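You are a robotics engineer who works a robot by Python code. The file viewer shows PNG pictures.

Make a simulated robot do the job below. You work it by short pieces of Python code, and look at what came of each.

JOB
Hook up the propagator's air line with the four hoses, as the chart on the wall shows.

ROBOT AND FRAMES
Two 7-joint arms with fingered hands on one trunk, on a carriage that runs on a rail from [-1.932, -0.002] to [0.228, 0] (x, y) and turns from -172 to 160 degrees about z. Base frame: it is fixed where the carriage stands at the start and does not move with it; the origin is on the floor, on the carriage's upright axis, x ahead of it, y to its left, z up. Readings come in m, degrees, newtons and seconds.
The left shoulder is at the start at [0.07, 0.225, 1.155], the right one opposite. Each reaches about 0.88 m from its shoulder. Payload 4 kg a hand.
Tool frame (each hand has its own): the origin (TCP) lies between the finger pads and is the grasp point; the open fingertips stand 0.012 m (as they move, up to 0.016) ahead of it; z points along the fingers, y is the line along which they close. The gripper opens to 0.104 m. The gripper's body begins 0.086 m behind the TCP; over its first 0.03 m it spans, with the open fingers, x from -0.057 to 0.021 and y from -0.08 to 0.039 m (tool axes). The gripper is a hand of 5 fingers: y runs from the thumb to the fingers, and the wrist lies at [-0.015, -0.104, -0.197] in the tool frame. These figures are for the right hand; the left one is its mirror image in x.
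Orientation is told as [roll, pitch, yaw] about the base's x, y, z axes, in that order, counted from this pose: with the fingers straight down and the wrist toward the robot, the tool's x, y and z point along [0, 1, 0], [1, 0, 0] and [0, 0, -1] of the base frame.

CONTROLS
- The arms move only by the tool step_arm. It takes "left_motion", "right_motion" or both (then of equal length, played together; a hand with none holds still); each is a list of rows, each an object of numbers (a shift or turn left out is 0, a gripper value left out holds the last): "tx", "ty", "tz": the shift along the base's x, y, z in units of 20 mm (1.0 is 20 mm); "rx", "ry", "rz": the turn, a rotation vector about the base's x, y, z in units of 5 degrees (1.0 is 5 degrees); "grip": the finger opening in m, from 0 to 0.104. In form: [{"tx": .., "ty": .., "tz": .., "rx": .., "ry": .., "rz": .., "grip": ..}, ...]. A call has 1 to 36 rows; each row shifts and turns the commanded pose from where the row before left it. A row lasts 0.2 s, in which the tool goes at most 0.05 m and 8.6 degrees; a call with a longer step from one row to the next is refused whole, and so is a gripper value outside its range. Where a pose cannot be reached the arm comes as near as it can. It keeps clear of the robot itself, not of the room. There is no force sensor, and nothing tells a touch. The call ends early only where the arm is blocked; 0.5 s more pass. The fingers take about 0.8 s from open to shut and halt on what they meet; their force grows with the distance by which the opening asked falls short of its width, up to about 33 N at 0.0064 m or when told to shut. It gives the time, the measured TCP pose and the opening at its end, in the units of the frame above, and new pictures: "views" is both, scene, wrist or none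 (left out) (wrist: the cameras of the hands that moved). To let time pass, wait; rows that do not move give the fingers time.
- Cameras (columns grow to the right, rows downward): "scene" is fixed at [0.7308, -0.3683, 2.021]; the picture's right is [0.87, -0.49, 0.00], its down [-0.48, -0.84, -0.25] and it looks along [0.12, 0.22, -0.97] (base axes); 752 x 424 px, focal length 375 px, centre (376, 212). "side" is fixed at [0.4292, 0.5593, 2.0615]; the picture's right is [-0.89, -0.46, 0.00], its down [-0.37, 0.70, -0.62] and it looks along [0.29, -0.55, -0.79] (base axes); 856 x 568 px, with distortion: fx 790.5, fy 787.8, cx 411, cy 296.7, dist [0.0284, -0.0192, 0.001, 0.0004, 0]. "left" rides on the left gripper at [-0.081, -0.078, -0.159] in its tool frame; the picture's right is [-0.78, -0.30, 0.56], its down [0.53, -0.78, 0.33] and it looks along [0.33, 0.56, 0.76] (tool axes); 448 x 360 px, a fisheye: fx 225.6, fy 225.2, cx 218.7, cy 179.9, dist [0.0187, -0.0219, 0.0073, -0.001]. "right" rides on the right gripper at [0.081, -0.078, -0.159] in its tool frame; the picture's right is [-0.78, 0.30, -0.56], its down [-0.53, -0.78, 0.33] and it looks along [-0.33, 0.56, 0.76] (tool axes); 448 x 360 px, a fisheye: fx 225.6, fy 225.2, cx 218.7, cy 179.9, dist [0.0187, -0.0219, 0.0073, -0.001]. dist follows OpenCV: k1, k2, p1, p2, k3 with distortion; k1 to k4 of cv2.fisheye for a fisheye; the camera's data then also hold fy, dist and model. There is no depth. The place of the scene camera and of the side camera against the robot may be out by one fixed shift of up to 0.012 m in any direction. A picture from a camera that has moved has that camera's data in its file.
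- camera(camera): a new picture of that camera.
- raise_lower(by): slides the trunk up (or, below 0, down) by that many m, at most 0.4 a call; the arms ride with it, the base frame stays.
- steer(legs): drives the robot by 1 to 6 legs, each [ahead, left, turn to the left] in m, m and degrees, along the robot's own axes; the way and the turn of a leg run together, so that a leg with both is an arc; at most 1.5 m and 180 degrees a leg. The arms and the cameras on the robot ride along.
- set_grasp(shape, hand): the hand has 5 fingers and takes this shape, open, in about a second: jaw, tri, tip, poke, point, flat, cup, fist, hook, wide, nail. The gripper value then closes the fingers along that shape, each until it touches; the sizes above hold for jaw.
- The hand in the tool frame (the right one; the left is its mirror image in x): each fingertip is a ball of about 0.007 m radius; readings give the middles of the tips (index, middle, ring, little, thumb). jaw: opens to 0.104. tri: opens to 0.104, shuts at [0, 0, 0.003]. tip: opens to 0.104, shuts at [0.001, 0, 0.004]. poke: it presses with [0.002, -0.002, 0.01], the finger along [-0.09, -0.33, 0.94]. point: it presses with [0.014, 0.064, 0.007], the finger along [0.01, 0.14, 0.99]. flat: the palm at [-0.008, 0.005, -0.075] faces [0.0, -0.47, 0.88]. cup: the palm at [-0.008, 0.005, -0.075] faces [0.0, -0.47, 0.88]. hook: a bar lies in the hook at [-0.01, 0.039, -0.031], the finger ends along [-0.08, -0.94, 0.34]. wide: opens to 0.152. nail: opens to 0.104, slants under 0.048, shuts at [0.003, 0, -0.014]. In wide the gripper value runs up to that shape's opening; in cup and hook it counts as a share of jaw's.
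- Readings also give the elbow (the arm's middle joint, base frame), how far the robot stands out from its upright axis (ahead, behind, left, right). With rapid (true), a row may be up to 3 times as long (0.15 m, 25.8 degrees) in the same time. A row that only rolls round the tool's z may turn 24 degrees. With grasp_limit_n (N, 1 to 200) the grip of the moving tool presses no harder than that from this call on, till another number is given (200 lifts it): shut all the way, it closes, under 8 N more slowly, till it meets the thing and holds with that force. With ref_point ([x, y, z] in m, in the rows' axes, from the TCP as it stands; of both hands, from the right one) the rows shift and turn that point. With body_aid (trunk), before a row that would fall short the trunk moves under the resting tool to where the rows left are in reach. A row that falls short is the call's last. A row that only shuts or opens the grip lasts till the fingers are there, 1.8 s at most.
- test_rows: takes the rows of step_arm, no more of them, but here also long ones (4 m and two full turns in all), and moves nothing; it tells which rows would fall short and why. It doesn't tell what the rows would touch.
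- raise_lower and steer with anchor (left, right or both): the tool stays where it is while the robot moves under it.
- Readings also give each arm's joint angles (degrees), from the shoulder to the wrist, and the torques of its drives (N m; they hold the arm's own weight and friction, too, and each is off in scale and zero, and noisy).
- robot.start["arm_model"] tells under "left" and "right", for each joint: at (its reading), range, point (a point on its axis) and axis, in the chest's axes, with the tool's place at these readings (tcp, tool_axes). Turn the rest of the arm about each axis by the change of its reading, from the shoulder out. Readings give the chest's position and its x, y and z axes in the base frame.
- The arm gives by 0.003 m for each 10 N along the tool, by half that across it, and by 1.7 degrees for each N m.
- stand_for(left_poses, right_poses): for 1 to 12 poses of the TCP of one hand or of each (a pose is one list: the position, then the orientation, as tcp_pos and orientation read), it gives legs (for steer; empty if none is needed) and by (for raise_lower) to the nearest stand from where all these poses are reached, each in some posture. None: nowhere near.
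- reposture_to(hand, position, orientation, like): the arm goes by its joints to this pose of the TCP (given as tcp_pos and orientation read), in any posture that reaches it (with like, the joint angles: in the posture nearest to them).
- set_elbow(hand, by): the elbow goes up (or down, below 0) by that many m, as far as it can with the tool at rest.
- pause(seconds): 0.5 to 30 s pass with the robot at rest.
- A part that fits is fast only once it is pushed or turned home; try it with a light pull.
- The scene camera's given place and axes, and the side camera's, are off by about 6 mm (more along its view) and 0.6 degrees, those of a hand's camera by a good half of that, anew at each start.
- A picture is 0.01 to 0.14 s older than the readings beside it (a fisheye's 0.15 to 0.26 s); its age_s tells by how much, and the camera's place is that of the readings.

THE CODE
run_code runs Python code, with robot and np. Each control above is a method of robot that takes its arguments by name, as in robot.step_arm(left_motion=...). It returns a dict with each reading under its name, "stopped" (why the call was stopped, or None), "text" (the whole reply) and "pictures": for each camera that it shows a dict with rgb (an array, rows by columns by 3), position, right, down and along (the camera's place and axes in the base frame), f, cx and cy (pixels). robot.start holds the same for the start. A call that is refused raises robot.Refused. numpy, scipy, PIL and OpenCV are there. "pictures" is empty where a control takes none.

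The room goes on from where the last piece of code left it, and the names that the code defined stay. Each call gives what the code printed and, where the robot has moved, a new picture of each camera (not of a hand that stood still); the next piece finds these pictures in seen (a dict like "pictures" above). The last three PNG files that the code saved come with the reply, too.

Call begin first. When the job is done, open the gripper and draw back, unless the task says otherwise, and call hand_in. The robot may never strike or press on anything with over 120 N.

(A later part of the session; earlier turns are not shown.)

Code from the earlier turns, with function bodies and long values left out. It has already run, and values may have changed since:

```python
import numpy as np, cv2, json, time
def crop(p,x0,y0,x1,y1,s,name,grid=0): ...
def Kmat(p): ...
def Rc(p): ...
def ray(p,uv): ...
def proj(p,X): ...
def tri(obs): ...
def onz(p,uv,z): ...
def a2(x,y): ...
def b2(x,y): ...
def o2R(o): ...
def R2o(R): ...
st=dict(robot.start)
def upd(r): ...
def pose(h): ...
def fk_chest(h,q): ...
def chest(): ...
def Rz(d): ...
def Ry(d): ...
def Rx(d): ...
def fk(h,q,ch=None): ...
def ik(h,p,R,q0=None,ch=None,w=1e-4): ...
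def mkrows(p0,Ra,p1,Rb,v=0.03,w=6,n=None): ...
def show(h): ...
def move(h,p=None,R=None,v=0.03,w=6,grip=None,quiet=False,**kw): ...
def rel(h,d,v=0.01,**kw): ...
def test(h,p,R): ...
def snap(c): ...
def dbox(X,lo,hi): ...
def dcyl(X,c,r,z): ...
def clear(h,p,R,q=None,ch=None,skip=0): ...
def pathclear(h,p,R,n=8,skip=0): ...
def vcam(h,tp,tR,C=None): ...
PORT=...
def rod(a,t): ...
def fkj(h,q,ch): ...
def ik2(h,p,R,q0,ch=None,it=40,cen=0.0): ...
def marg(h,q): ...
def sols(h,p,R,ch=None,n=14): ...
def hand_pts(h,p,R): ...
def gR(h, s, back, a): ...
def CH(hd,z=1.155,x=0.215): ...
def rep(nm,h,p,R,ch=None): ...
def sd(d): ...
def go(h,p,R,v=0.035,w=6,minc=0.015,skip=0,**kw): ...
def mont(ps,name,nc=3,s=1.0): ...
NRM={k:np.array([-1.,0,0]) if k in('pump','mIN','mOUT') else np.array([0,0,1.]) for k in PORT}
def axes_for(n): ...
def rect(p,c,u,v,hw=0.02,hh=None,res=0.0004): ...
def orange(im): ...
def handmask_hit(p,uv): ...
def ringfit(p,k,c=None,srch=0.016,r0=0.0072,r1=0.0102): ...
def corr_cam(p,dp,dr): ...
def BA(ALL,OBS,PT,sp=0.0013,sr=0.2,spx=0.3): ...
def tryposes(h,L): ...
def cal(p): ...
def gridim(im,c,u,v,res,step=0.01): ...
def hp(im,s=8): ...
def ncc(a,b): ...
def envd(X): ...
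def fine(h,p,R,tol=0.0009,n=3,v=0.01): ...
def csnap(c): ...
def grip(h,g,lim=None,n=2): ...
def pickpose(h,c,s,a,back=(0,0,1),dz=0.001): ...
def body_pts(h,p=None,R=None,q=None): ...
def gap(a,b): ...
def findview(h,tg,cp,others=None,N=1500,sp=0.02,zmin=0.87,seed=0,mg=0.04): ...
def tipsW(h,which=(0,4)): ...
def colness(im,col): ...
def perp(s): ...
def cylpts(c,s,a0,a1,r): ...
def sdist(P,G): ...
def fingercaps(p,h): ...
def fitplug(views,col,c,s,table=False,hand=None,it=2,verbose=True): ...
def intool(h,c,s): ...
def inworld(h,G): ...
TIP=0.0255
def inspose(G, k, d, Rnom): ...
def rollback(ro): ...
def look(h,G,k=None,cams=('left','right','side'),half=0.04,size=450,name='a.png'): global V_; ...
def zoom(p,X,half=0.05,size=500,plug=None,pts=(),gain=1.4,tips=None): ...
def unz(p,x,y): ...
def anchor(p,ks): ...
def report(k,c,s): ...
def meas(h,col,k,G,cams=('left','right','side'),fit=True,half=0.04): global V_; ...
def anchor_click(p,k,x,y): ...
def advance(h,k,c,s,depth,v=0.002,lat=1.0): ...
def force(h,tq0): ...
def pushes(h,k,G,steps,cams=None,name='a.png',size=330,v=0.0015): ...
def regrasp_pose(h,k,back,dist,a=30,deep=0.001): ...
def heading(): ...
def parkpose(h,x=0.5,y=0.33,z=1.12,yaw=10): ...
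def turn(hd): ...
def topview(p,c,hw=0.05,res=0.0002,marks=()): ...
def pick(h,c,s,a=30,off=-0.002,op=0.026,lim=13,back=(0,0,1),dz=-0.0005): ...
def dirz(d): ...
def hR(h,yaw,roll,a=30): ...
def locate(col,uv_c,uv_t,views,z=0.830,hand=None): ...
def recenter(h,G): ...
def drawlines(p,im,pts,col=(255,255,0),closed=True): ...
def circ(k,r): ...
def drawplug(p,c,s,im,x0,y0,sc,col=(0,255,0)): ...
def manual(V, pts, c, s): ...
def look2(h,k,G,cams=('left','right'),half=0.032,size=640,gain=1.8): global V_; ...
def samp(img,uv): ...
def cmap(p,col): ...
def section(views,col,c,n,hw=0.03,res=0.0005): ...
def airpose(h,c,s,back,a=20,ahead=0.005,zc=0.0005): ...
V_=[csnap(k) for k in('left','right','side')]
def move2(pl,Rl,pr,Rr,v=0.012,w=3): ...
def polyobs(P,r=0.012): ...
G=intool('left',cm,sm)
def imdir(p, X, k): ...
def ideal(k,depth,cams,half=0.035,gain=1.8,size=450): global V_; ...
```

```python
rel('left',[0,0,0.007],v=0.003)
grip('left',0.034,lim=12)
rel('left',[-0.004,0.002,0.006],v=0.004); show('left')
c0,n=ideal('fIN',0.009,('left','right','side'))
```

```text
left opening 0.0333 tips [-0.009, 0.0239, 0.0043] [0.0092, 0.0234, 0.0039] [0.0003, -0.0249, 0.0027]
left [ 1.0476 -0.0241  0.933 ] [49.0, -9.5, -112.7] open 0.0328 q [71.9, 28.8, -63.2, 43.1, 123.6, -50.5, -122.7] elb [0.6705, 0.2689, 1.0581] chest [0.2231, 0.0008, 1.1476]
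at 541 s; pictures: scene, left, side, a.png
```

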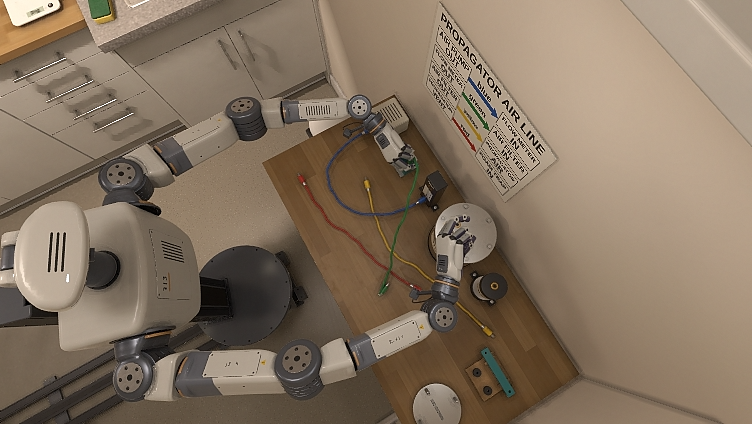

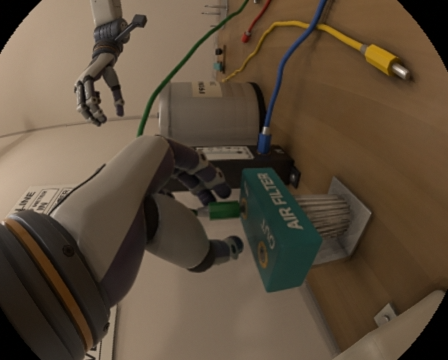

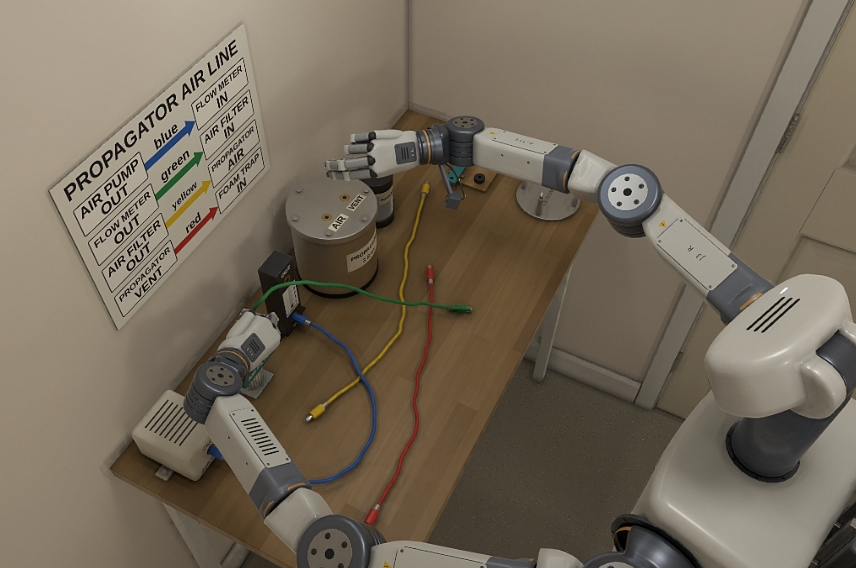

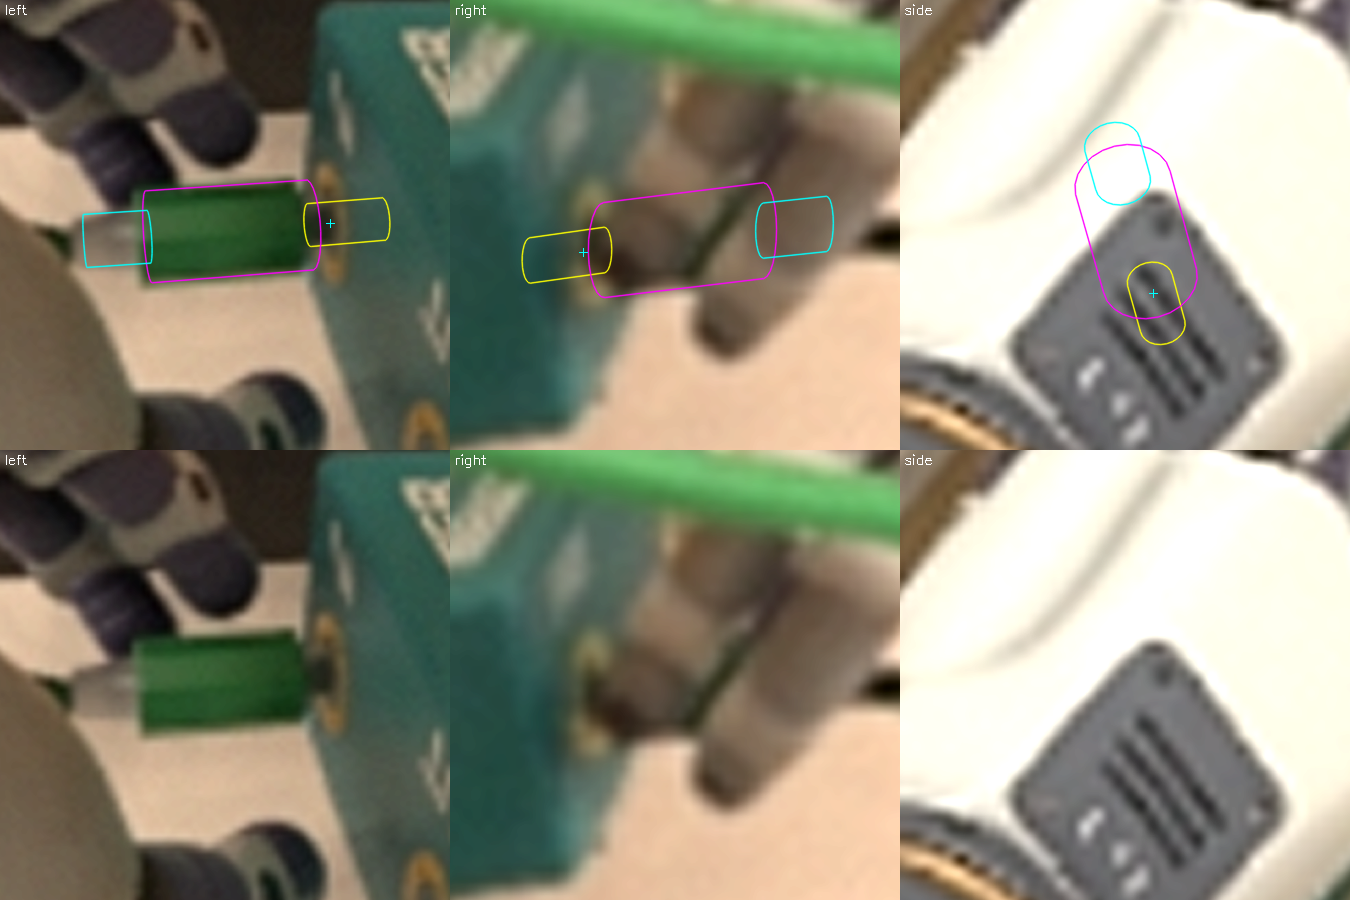

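```python
bk=np.array([-0.92,0.39,0]); bk/=np.linalg.norm(bk)
p_,R_=regrasp_pose('left','fIN',bk,0.023,a=30,deep=0.0005)
move('left',p_+bk*0.012+[0,0,0.004],R_,v=0.005,w=3,quiet=True); move('left',p_+bk*0.04+[0,0,0.012],R_,v=0.01,quiet=True)
upd(robot.set_grasp(shape='tip',hand='left')); grip('left',0.032)
move('left',p_+bk*0.01,R_,v=0.008,quiet=True); fine('left',p_,R_,v=0.003,n=3)
def lookgrip(h,k,depth,cams,half=0.035,gain=1.8,size=450):
    global V_
    n=-NRM[k]; c0=PORT[k]+n*(depth-TIP); V_=[csnap(c) for c in cams]; T=tipsW(h)
    print('tips mid rel port mm',np.round((np.mean(T,0)-PORT[k])*1000,1))
    mont([zoom(p,c0,half,size,(c0,n),[PORT[k]]+T,gain=gain) for p in V_],'a.png',len(V_))
lookgrip('left','fIN',0.008,('left','right','scene'))
```

```text
left opening 0.0292 tips [-0.0002, 0.0222, 0.0042] [0.0089, -0.0037, -0.0474] [-0.0001, -0.0222, 0.0029]
fine left [ 1.0414 -0.0309  0.9363] err [-0.9 -1.4 -0.5] [ 0.1 -0.1 -0. ] q [68.2, 34.1, -66.0, 58.3, 116.7, -36.4, -125.0]
tips mid rel port mm [ 0.2 -1.1 22. ]
at 551 s; pictures: scene, left, side, a.png
```

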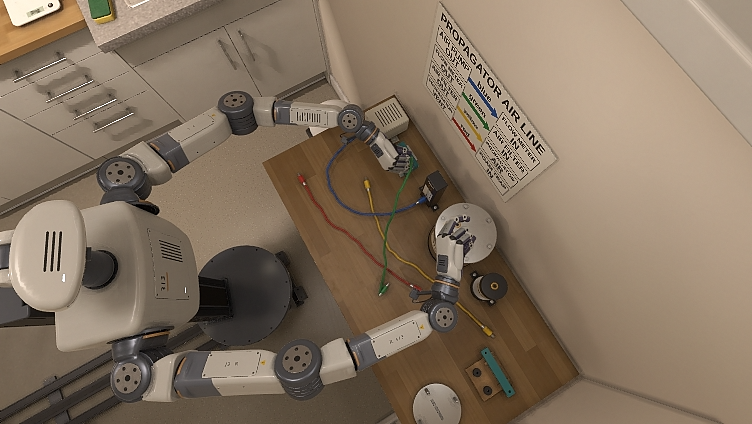

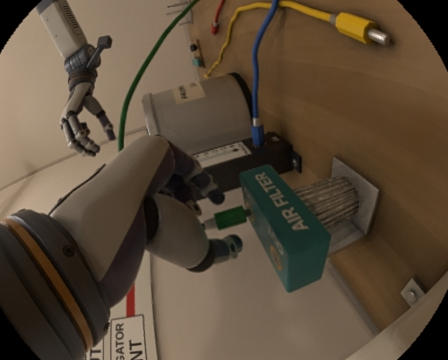

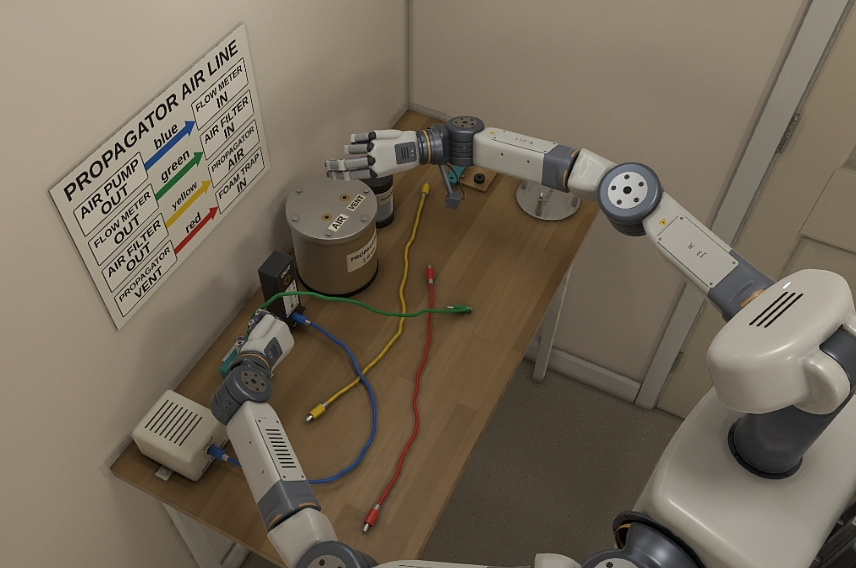

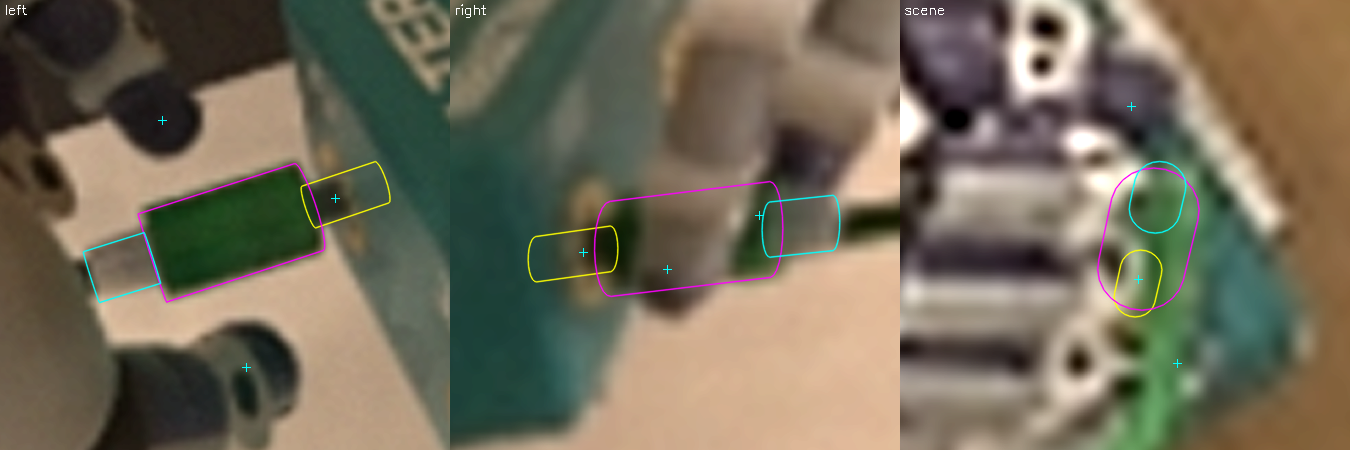

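```python
import inspect
print(pose('left')); print(pose('right'))
```

```text
(array([ 1.0414, -0.0309,  0.9363]), array([[ 0.4583, -0.3907,  0.7983],
       [-0.1962, -0.9205, -0.3379],
       [ 0.8669, -0.0017, -0.4985]]))
(array([ 1.0218, -0.3121,  1.1089]), array([[-0.3761, -0.0061,  0.9265],
       [ 0.45  ,  0.8729,  0.1884],
       [-0.8099,  0.4879, -0.3256]]))
at 551 s; pictures: none, as the robot has not moved
```

```python
grip('left',0,lim=10); grip('left',0,lim=26)
G=intool('left',PORT['fIN']+[0,0,0.0175],[0,0,-1])
ideal('fIN',0.008,['left','right','side'])
```

```text
left opening 0.0109 tips [-0.0004, 0.0109, 0.0039] [0.0085, -0.0031, -0.0546] [0.0006, -0.014, 0.0025]
left opening 0.0096 tips [-0.0004, 0.0109, 0.0039] [0.0095, -0.0014, -0.0591] [-0.0001, -0.0132, 0.0028]
at 554 s; pictures: scene, left, side, a.png
```

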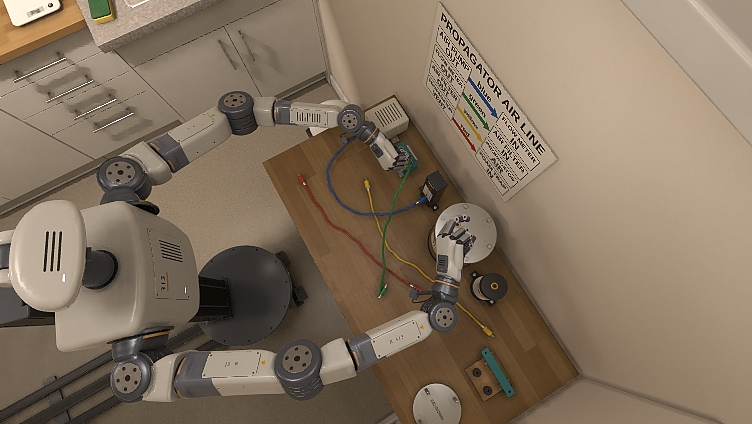

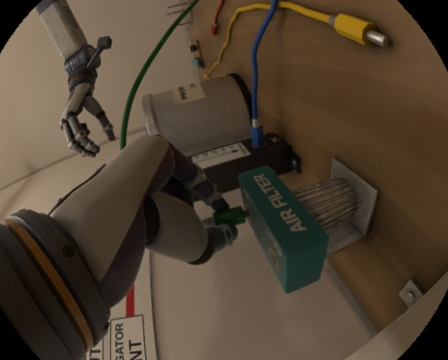

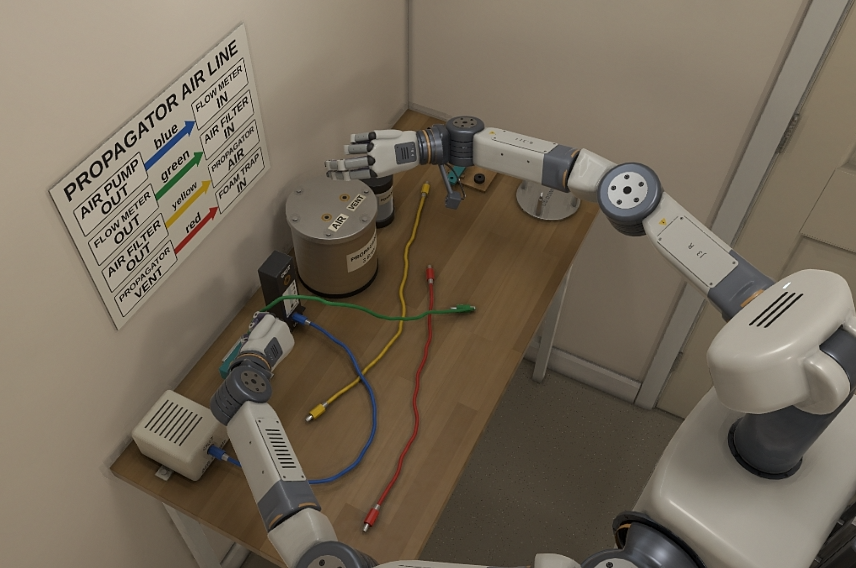

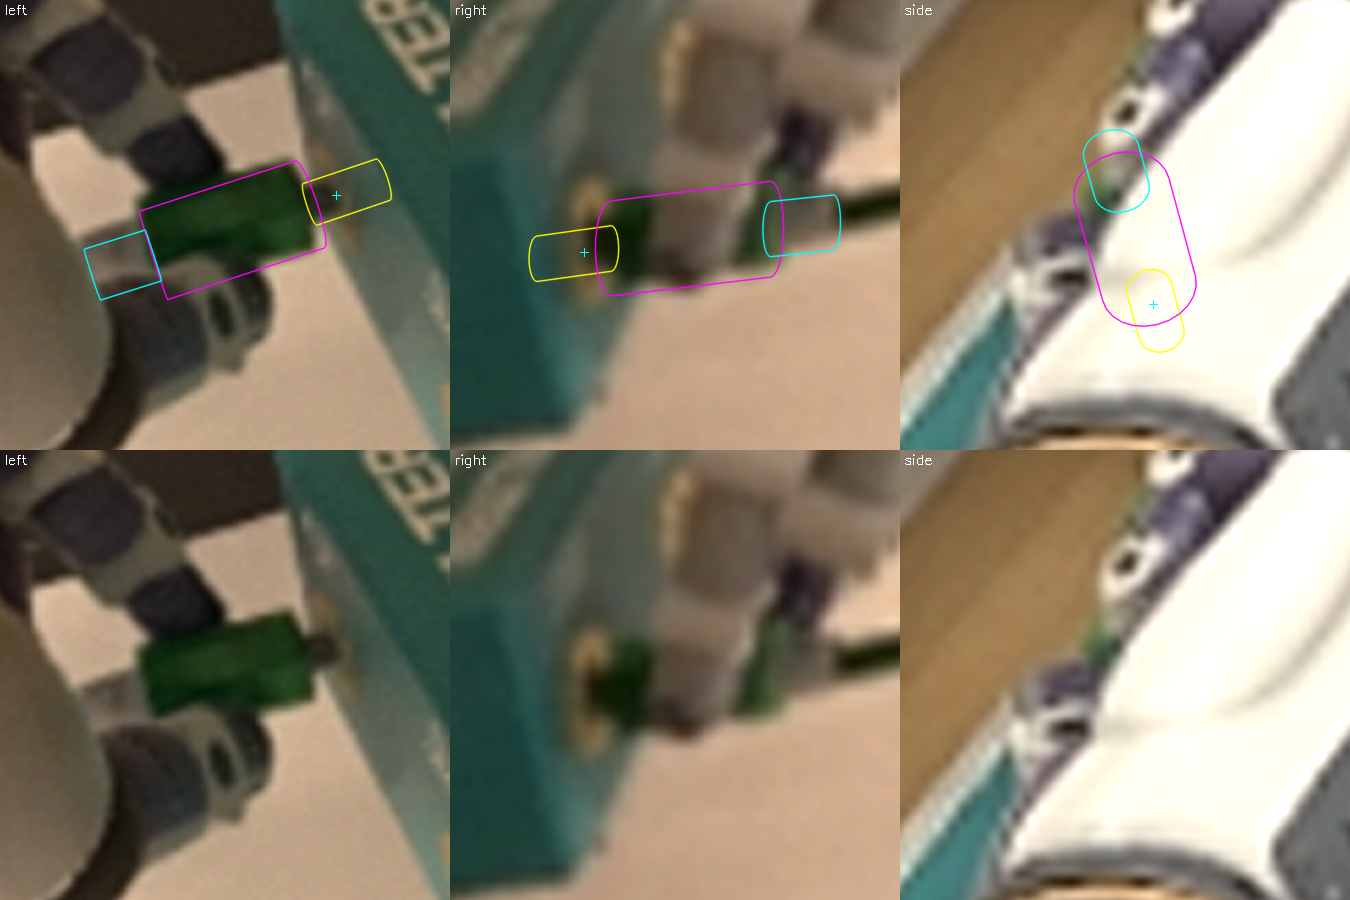

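```python
pushes('left','fIN',G,[0.003,0.003,0.003,0.002])
```

```text
step 0.003 nominal tip [ 0.5  0.1 -8.4] F [ 1.5 -0.1 -3.1] open 0.0095 [-0.0004, 0.0109, 0.0039] [-0.0004, -0.0119, 0.0012]
step 0.003 nominal tip [  0.    0.9 -10. ] F [ 1.7 -0.5 -7.3] open 0.0091 [-0.0004, 0.0109, 0.0039] [0.0005, -0.012, 0.0023]
step 0.003 nominal tip [  0.1   1.  -10.3] F [  1.   -0.6 -10.7] open 0.0091 [-0.0004, 0.0109, 0.0039] [0.0005, -0.012, 0.0023]
step 0.002 nominal tip [-0.9 -0.5 -9.8] F [  1.2  -0.4 -12.1] open 0.0091 [-0.0004, 0.0109, 0.0039] [0.0005, -0.012, 0.0023]
at 557 s; pictures: scene, side, a.png
```

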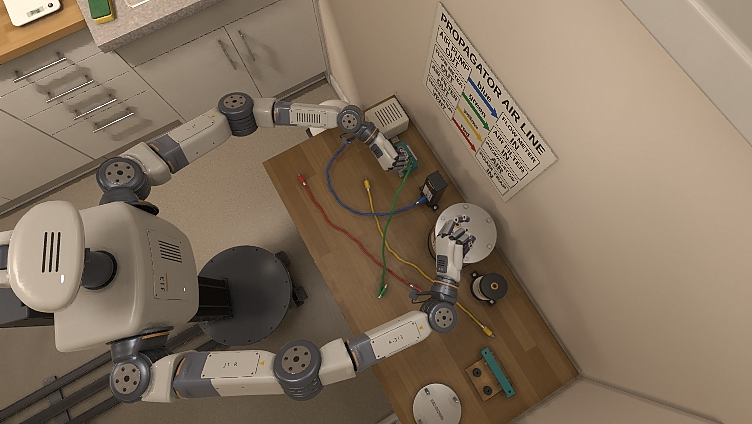

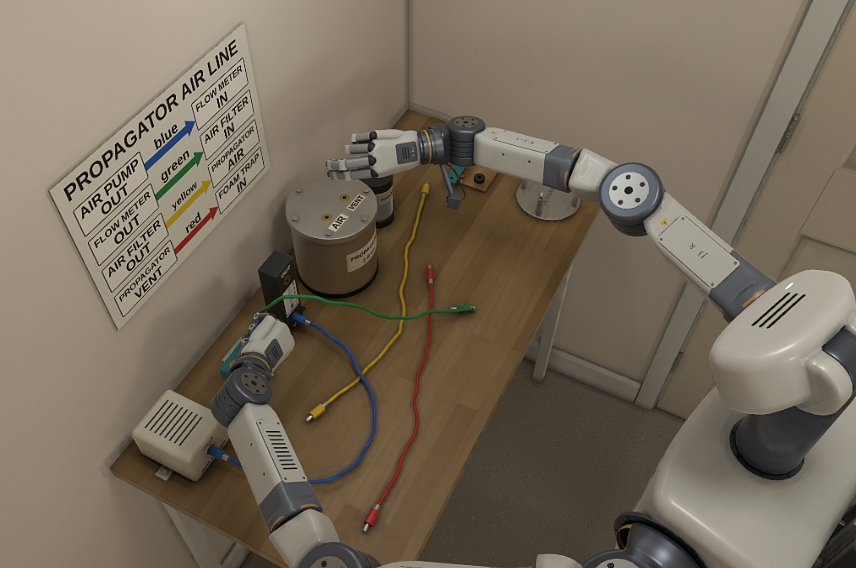

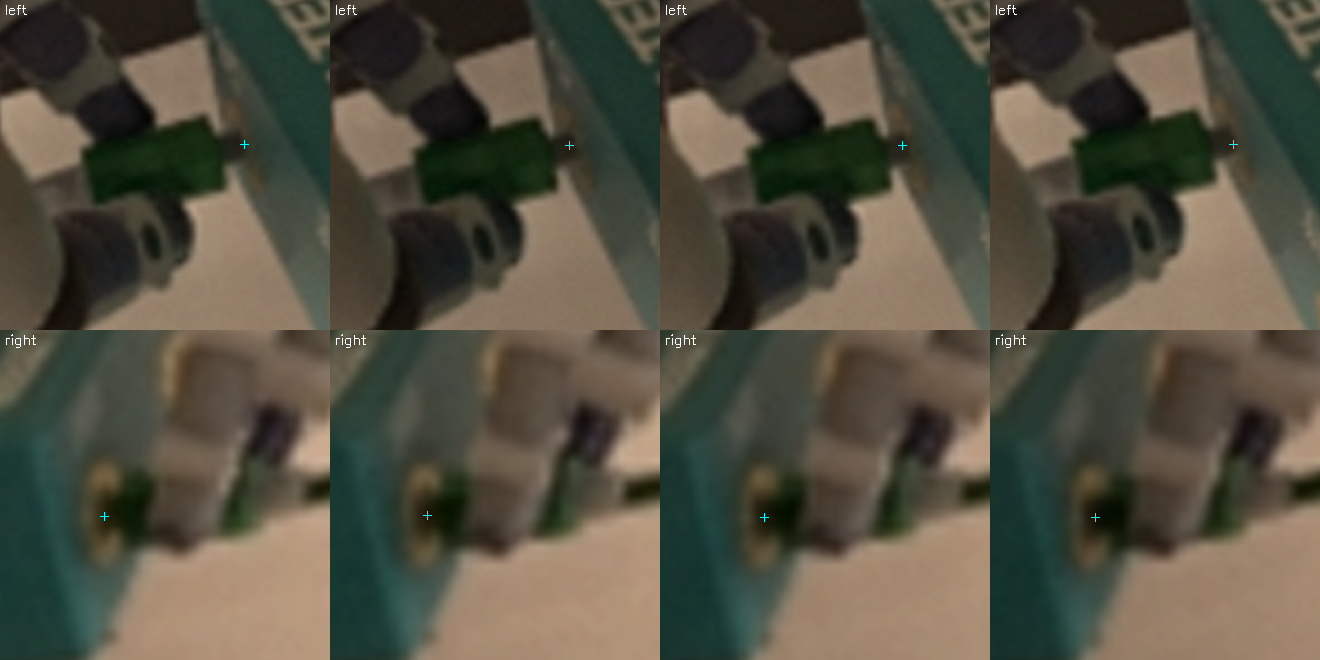

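```python
pushes('left','fIN',G,[np.array([0.0008,0.002,0]),np.array([0.0006,0.0015,0]),0.0015])
```

```text
step [0.0008 0.002  0.    ] nominal tip [-1.  -0.3 -9.9] F [-1.6  2.   1.2] open 0.0092 [-0.0004, 0.0109, 0.0039] [0.0005, -0.012, 0.0023]
step [0.0006 0.0015 0.    ] nominal tip [ -0.5   1.6 -11. ] F [0.1 2.3 1.2] open 0.0092 [-0.0004, 0.0109, 0.0039] [-0.0005, -0.0123, 0.0014]
step 0.0015 nominal tip [ -1.3   2.1 -10.2] F [ 0.4  2.7 -0.3] open 0.0092 [-0.0004, 0.0109, 0.0039] [-0.0005, -0.0123, 0.0014]
at 558 s; pictures: scene, side, a.png
```

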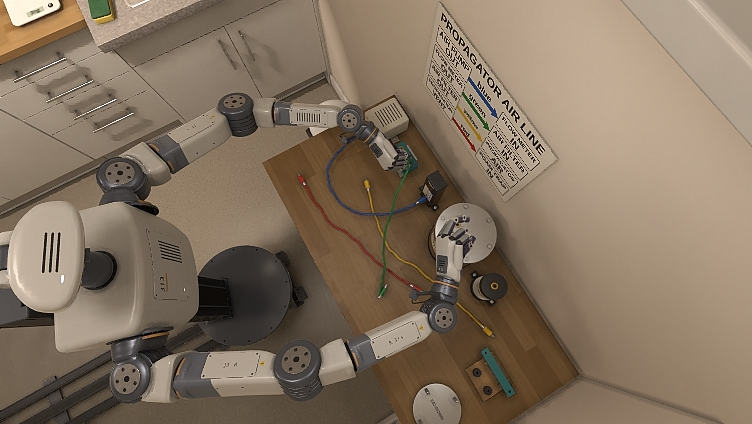

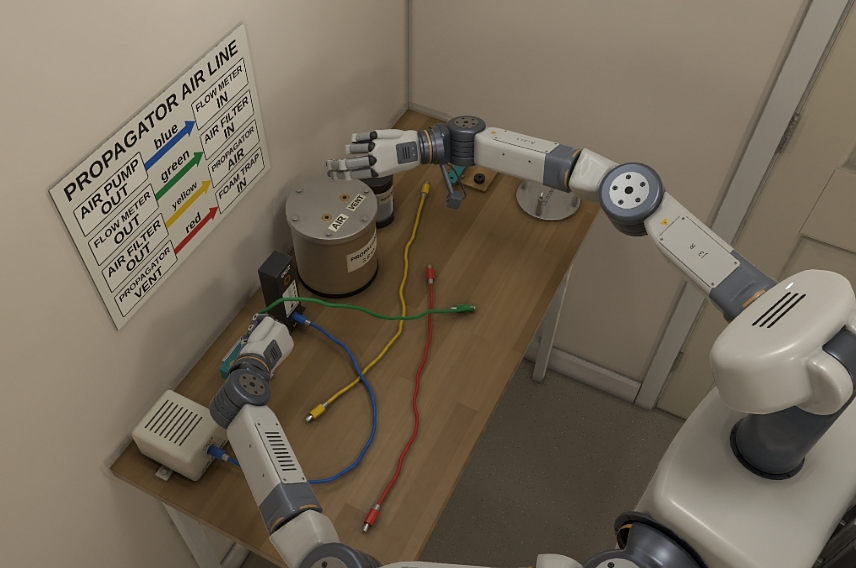

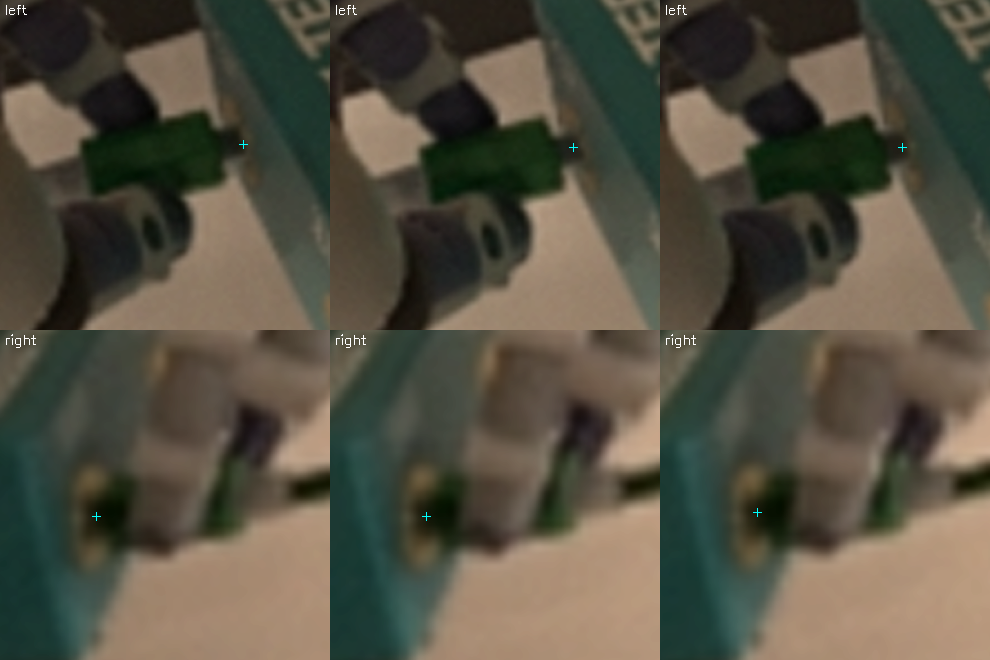

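```python
pushes('left','fIN',G,[np.array([0.0006,0.0005,-0.0015]),np.array([0.0004,0.0003,-0.0015]),0.0015])
```

```text
step [ 0.0006  0.0005 -0.0015] nominal tip [-0.6  1.4 -9.5] F [ 0.2  0.5 -0.2] open 0.0092 [-0.0004, 0.0109, 0.0039] [-0.0005, -0.0123, 0.0014]
step [ 0.0004  0.0003 -0.0015] nominal tip [  1.2   2.4 -14.2] F [-0.6  0.3  1.2] open 0.0089 [-0.0004, 0.0109, 0.0039] [-0.0009, -0.0121, 0.002]
step 0.0015 nominal tip [  1.1   2.1 -14.7] F [ 1.5 -1.1 -1.9] open 0.0089 [-0.0004, 0.0109, 0.0039] [-0.0008, -0.012, 0.0021]
at 560 s; pictures: scene, left, side, a.png
```

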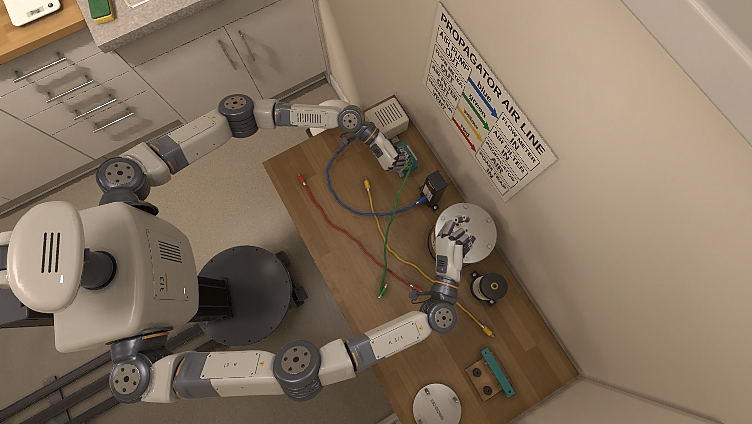

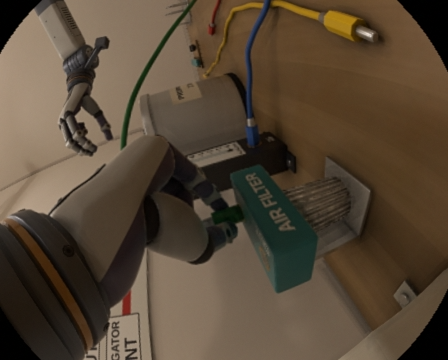

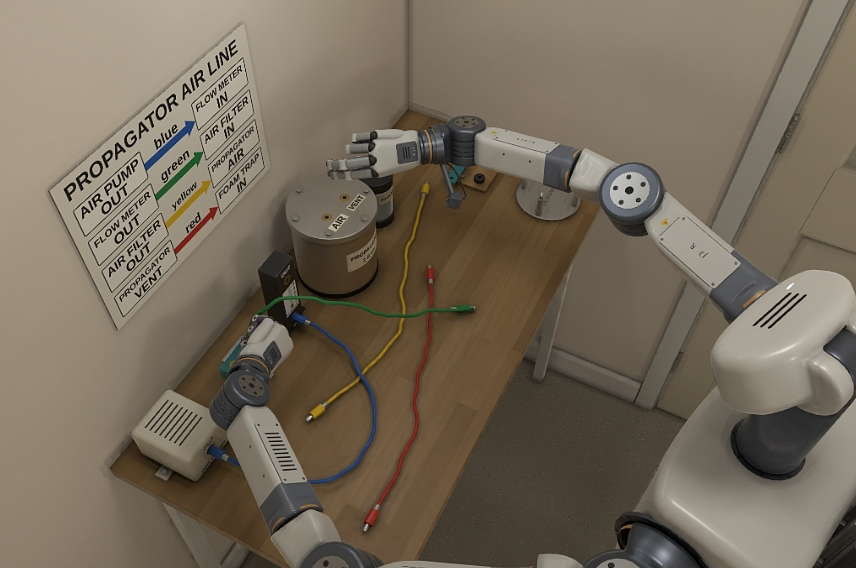

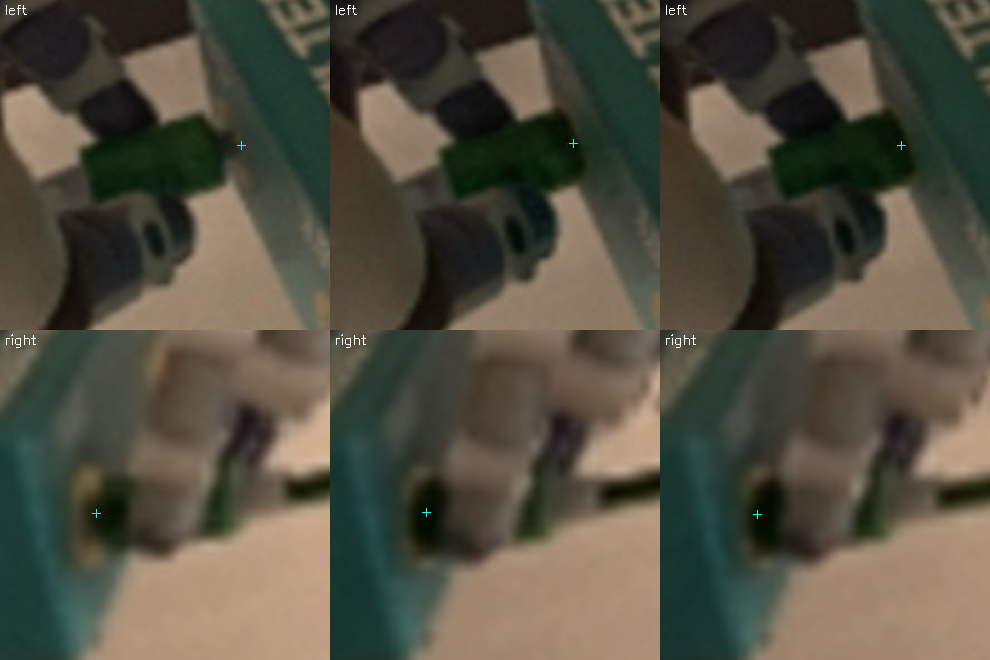

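```python
pushes('left','fIN',G,[np.array([-0.001,-0.002,0.008]),-0.004,-0.004,0.004],v=0.003)
```

```text
step [-0.001 -0.002  0.008] nominal tip [  0.9   2.1 -13.8] F [-4.2  1.9 10.1] open 0.0089 [-0.0004, 0.0109, 0.0039] [-0.0014, -0.0124, 0.0018]
step -0.004 nominal tip [  1.3   2.7 -13.1] F [-2.1  0.4 13.9] open 0.009 [-0.0004, 0.0109, 0.0039] [-0.0014, -0.0124, 0.0018]
step -0.004 nominal tip [  0.4   2.6 -12.6] F [-4.2  2.3 18.9] open 0.009 [-0.0004, 0.0109, 0.0039] [-0.0016, -0.0117, 0.0019]
step 0.004 nominal tip [  0.4   2.7 -13.1] F [-4.   1.2 13.7] open 0.009 [-0.0004, 0.0109, 0.0039] [-0.0016, -0.0117, 0.0019]
at 563 s; pictures: scene, side, a.png
```

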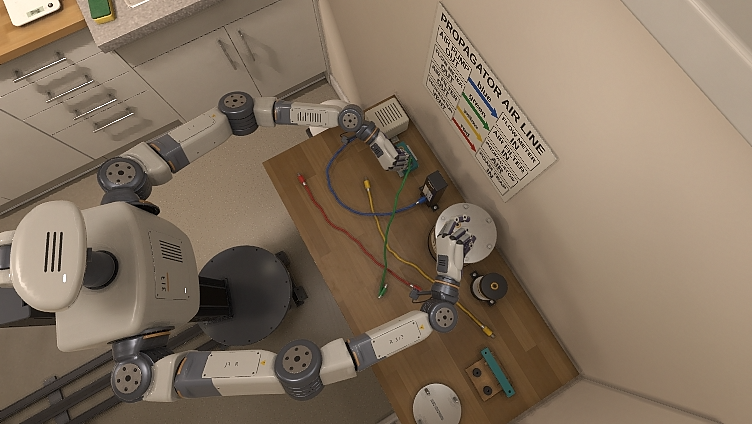

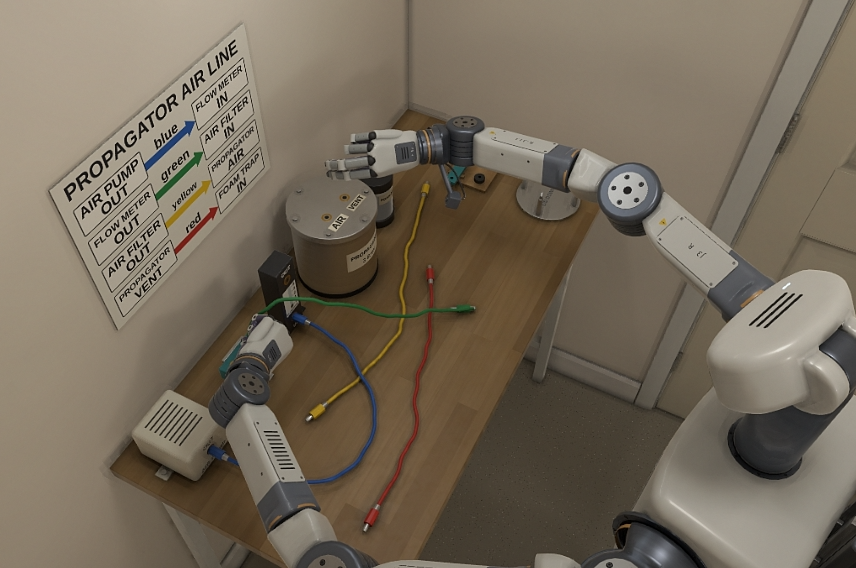

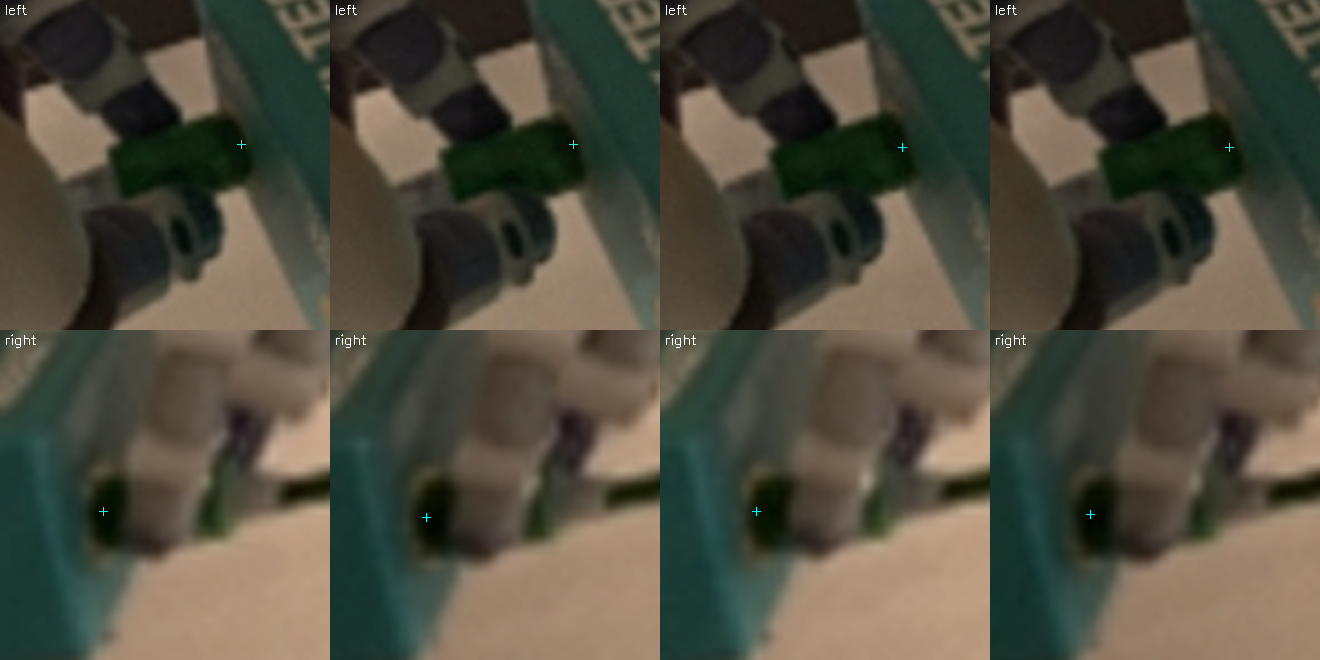

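```python
grip('left',0.03,lim=26)
rel('left',np.array(bk)*0.04+[0,0,0.006],v=0.008); rel('left',np.array(bk)*0.06+[0,0.01,0.03],v=0.02); show('left')
ideal('fIN',0.0125,['left','right','side'])
print(st['left_joint angles'],st['right_joint angles'],heading())
```

```text
left opening 0.0316 tips [-0.0009, 0.0231, 0.003] [0.009, -0.0047, -0.0472] [-0.0002, -0.0227, 0.0037]
left [0.9528 0.0186 0.9661] [60.0, 0.1, -113.0] open 0.0316 q [68.7, 53.9, -72.4, 88.4, 110.8, -28.3, -107.5] elb [0.6142, 0.4028, 1.0851] chest [0.2241, 0.0006, 1.1564]
[68.7, 53.9, -72.4, 88.4, 110.8, -28.3, -107.5] [96.1, 15.8, -126.0, 29.0, 44.7, 50.6, 20.6] -14.963157330892114
at 568 s; pictures: scene, left, side, a.png
```

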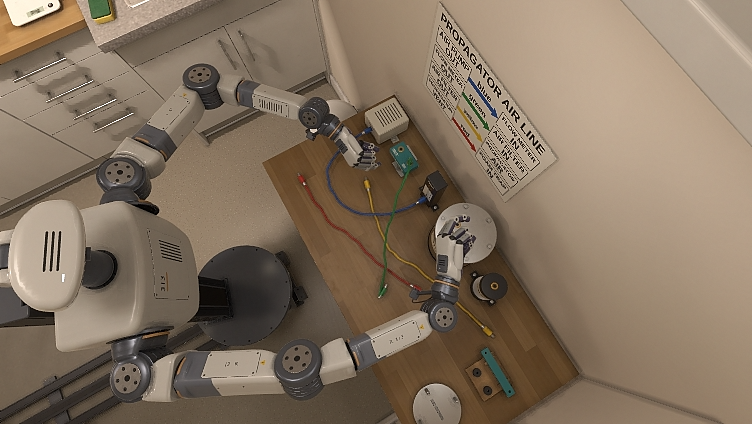

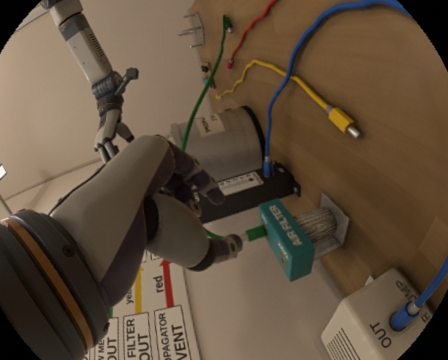

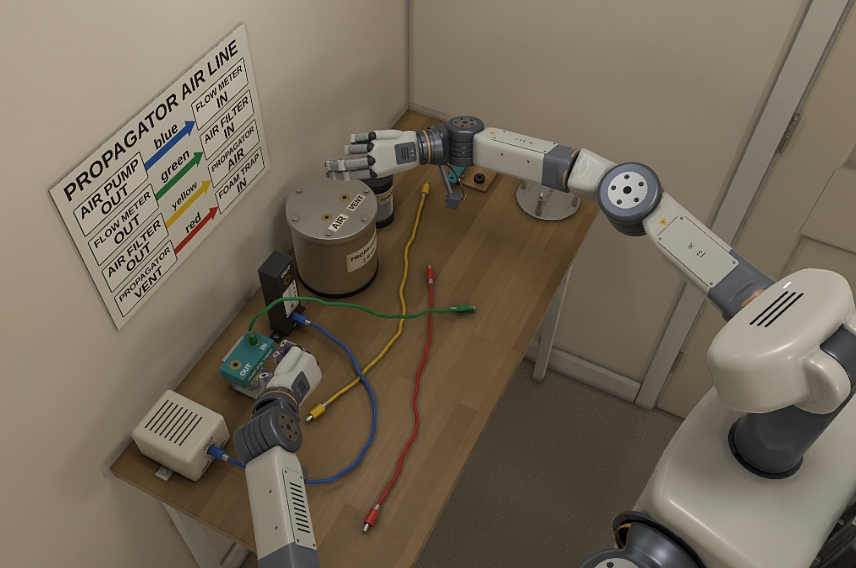

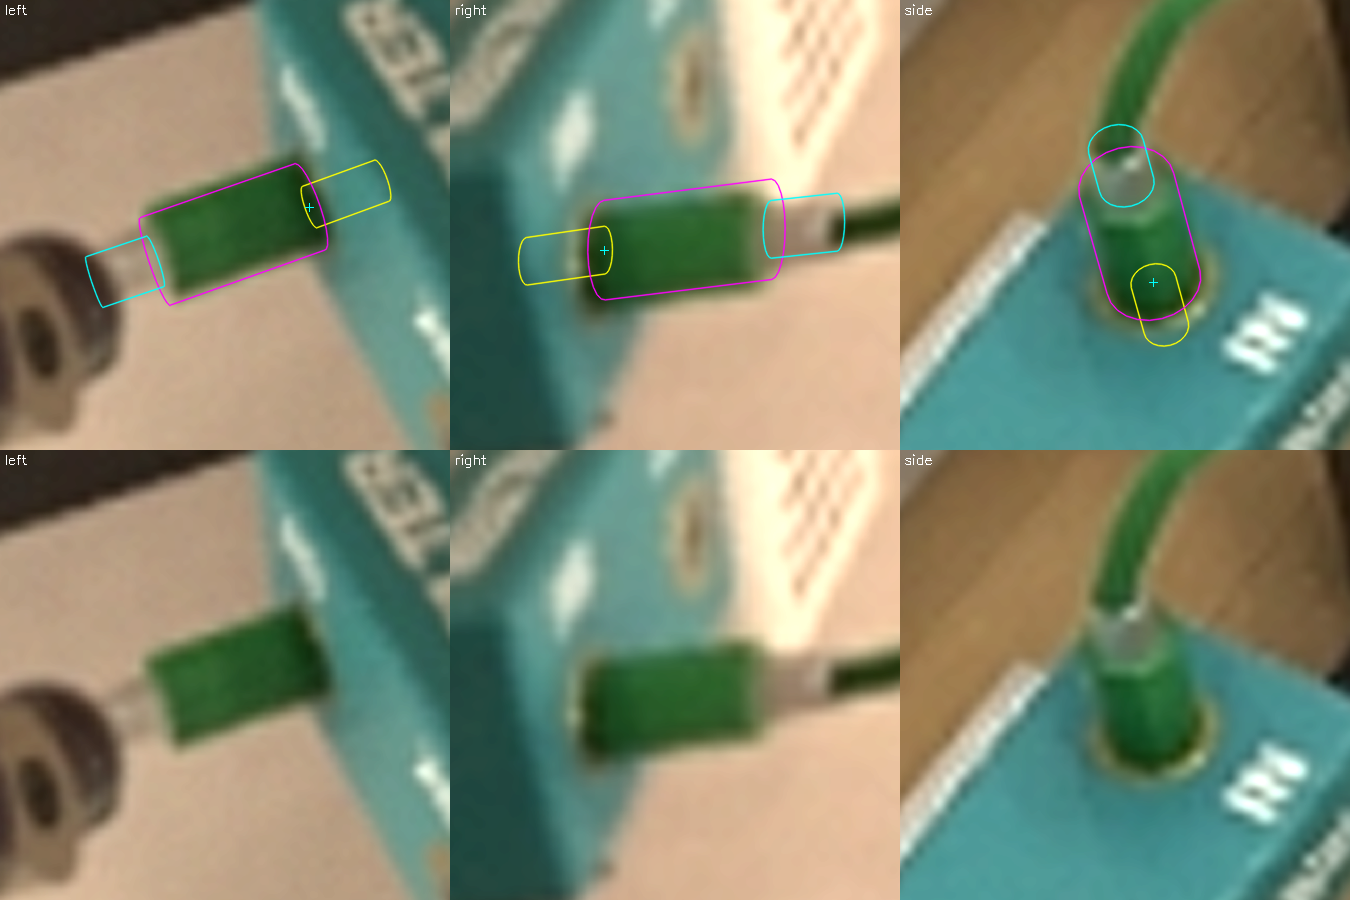

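```python
Vs=[csnap('scene'),csnap('side')]
cA,sA=locate('green',(383,290),(379,297),Vs)
mont([zoom(p,cA,0.05,450,(cA,sA)) for p in Vs],'a.png',2)
yawA=np.degrees(np.arctan2(sA[1],sA[0])); print(yawA)
pp,Rp=pickpose('left',cA,sA,30)
for hd in [-15,-25,-35]:
    rep('pick %d'%hd,'left',pp,Rp,CH(hd,x=0.225))
G0=(np.array([0,0,0.003]),Rp.T@sA)
for hd in [-15,-25,-35]:
  for ro in [0,15,30,45]:
    p,R=inspose(G0,'mOUT',0.0,hR('left',0,ro)); rep('ins %d %d'%(hd,ro),'left',p,R,CH(hd,x=0.225))
```

```text
plug green [ 0.773  -0.3274  0.83  ] [-0.8291 -0.5591  0.    ] tip [ 0.7519 -0.3417  0.83  ]
-146.0084219528539
pick -15 left [-30.   0. -56.] (0.02, 'table', 2) {-1: (23, [68, 0, -77, 50, 91, -45, 6])}
pick -25 left [-30.   0. -56.] (0.02, 'table', 2) {1: (10, [69, 17, -82, 66, -89, 39, -161]), -1: (30, [49, 7, -41, 66, 59, -62, 10])}
pick -35 left [-30.   0. -56.] (0.02, 'table', 2) {1: (20, [70, 34, -85, 78, -93, 34, -152]), -1: (30, [44, 22, -39, 78, 61, -60, 17])}
ins -15 0 left [-30.   0.  90.] (0.024, 'meter', 2) {}
ins -15 15 left [-30.  15.  90.] (0.025, 'meter', 2) {}
ins -15 30 left [-30.  30.  90.] (0.025, 'meter', 2) {1: (17, [92, -5, -97, 24, -106, 79, -25]), -1: (15, [83, -7, -56, 24, 31, -87, 148])}
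ins -15 45 left [-30.  45.  90.] (0.025, 'meter', 2) {1: (30, [91, 7, -94, 43, -102, 71, -16]), -1: (12, [68, -10, -9, 43, -3, -90, 138])}
ins -25 0 left [-30.   0.  90.] (0.024, 'meter', 2) {}
ins -25 15 left [-30.  15.  90.] (0.025, 'meter', 2) {1: (25, [94, 5, -107, 35, -107, 90, -21]), -1: (17, [86, 5, -78, 35, 44, -97, 154])}
ins -25 30 left [-30.  30.  90.] (0.025, 'meter', 2) {1: (30, [94, 17, -99, 51, -107, 83, -12]), -1: (14, [65, -6, -3, 51, -20, -101, 132])}
ins -25 45 left [-30.  45.  90.] (0.025, 'meter', 2) {1: (30, [93, 26, -97, 61, -103, 72, -6]), -1: (17, [60, -6, 5, 61, -14, -98, 130])}
ins -35 0 left [-30.   0.  90.] (0.024, 'meter', 2) {1: (15, [96, 15, -115, 42, -109, 100, -20]), -1: (13, [67, -10, 16, 43, -67, -101, 118])}
ins -35 15 left [-30.  15.  90.] (0.025, 'meter', 2) {1: (22, [98, 25, -110, 56, -106, 92, -11]), -1: (11, [64, -11, 23, 56, -60, -98, 115])}
ins -35 30 left [-30.  30.  90.] (0.025, 'meter', 2) {1: (30, [99, 35, -105, 66, -105, 83, -5]), -1: (14, [60, -9, 22, 66, -44, -100, 116])}
ins -35 45 left [-30.  45.  90.] (0.025, 'meter', 2) {1: (30, [93, 44, -95, 74, -107, 74, -1]), -1: (14, [58, -8, 27, 74, -32, -99, 116])}
at 568 s; pictures: a.png
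```

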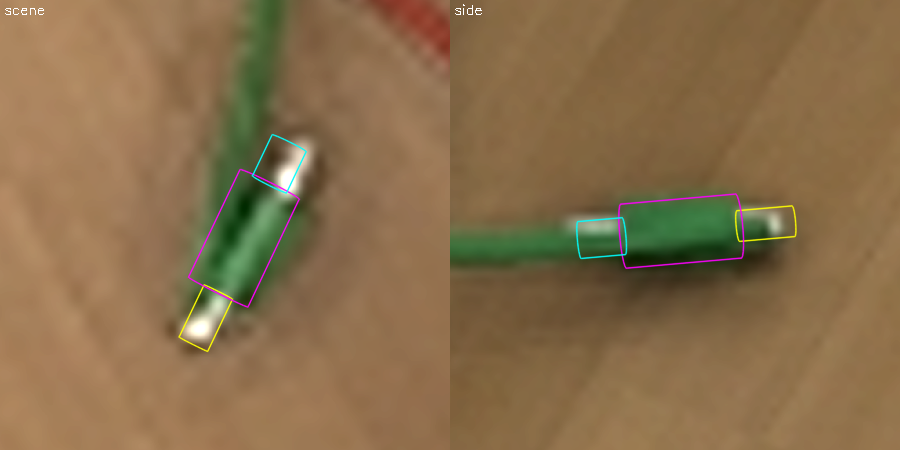

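```python
p,R=pose('right')
go('right',[0.93,-0.42,1.16],R,v=0.03)
pr,Rr=np.array([0.80,-0.46,1.10]),o2R([0,-20,10])
rep('park','right',pr,Rr)
print(st['right_joint angles'])
```

```text
right [ 0.9314 -0.4185  1.1623] [-68.1, -29.3, 90.2] open 0.0391 q [107.5, 37.9, -124.2, 51.2, 35.1, 51.1, 23.2] elb [0.4408, -0.4923, 1.2255] chest [0.2231, 0.0011, 1.154]
   err mm [1.4 1.5 2.3] deg [0. 0. 0.]
park right [ -0. -20.  10.] (0.213, 'prop', 2) {-1: (30, [76, 57, -54, 89, 78, -57, 3]), 1: (1, [137, 50, -144, 89, -53, 20, 170])}
[107.5, 37.9, -124.2, 51.2, 35.1, 51.1, 23.2]
at 569 s; pictures: scene, right, side
```

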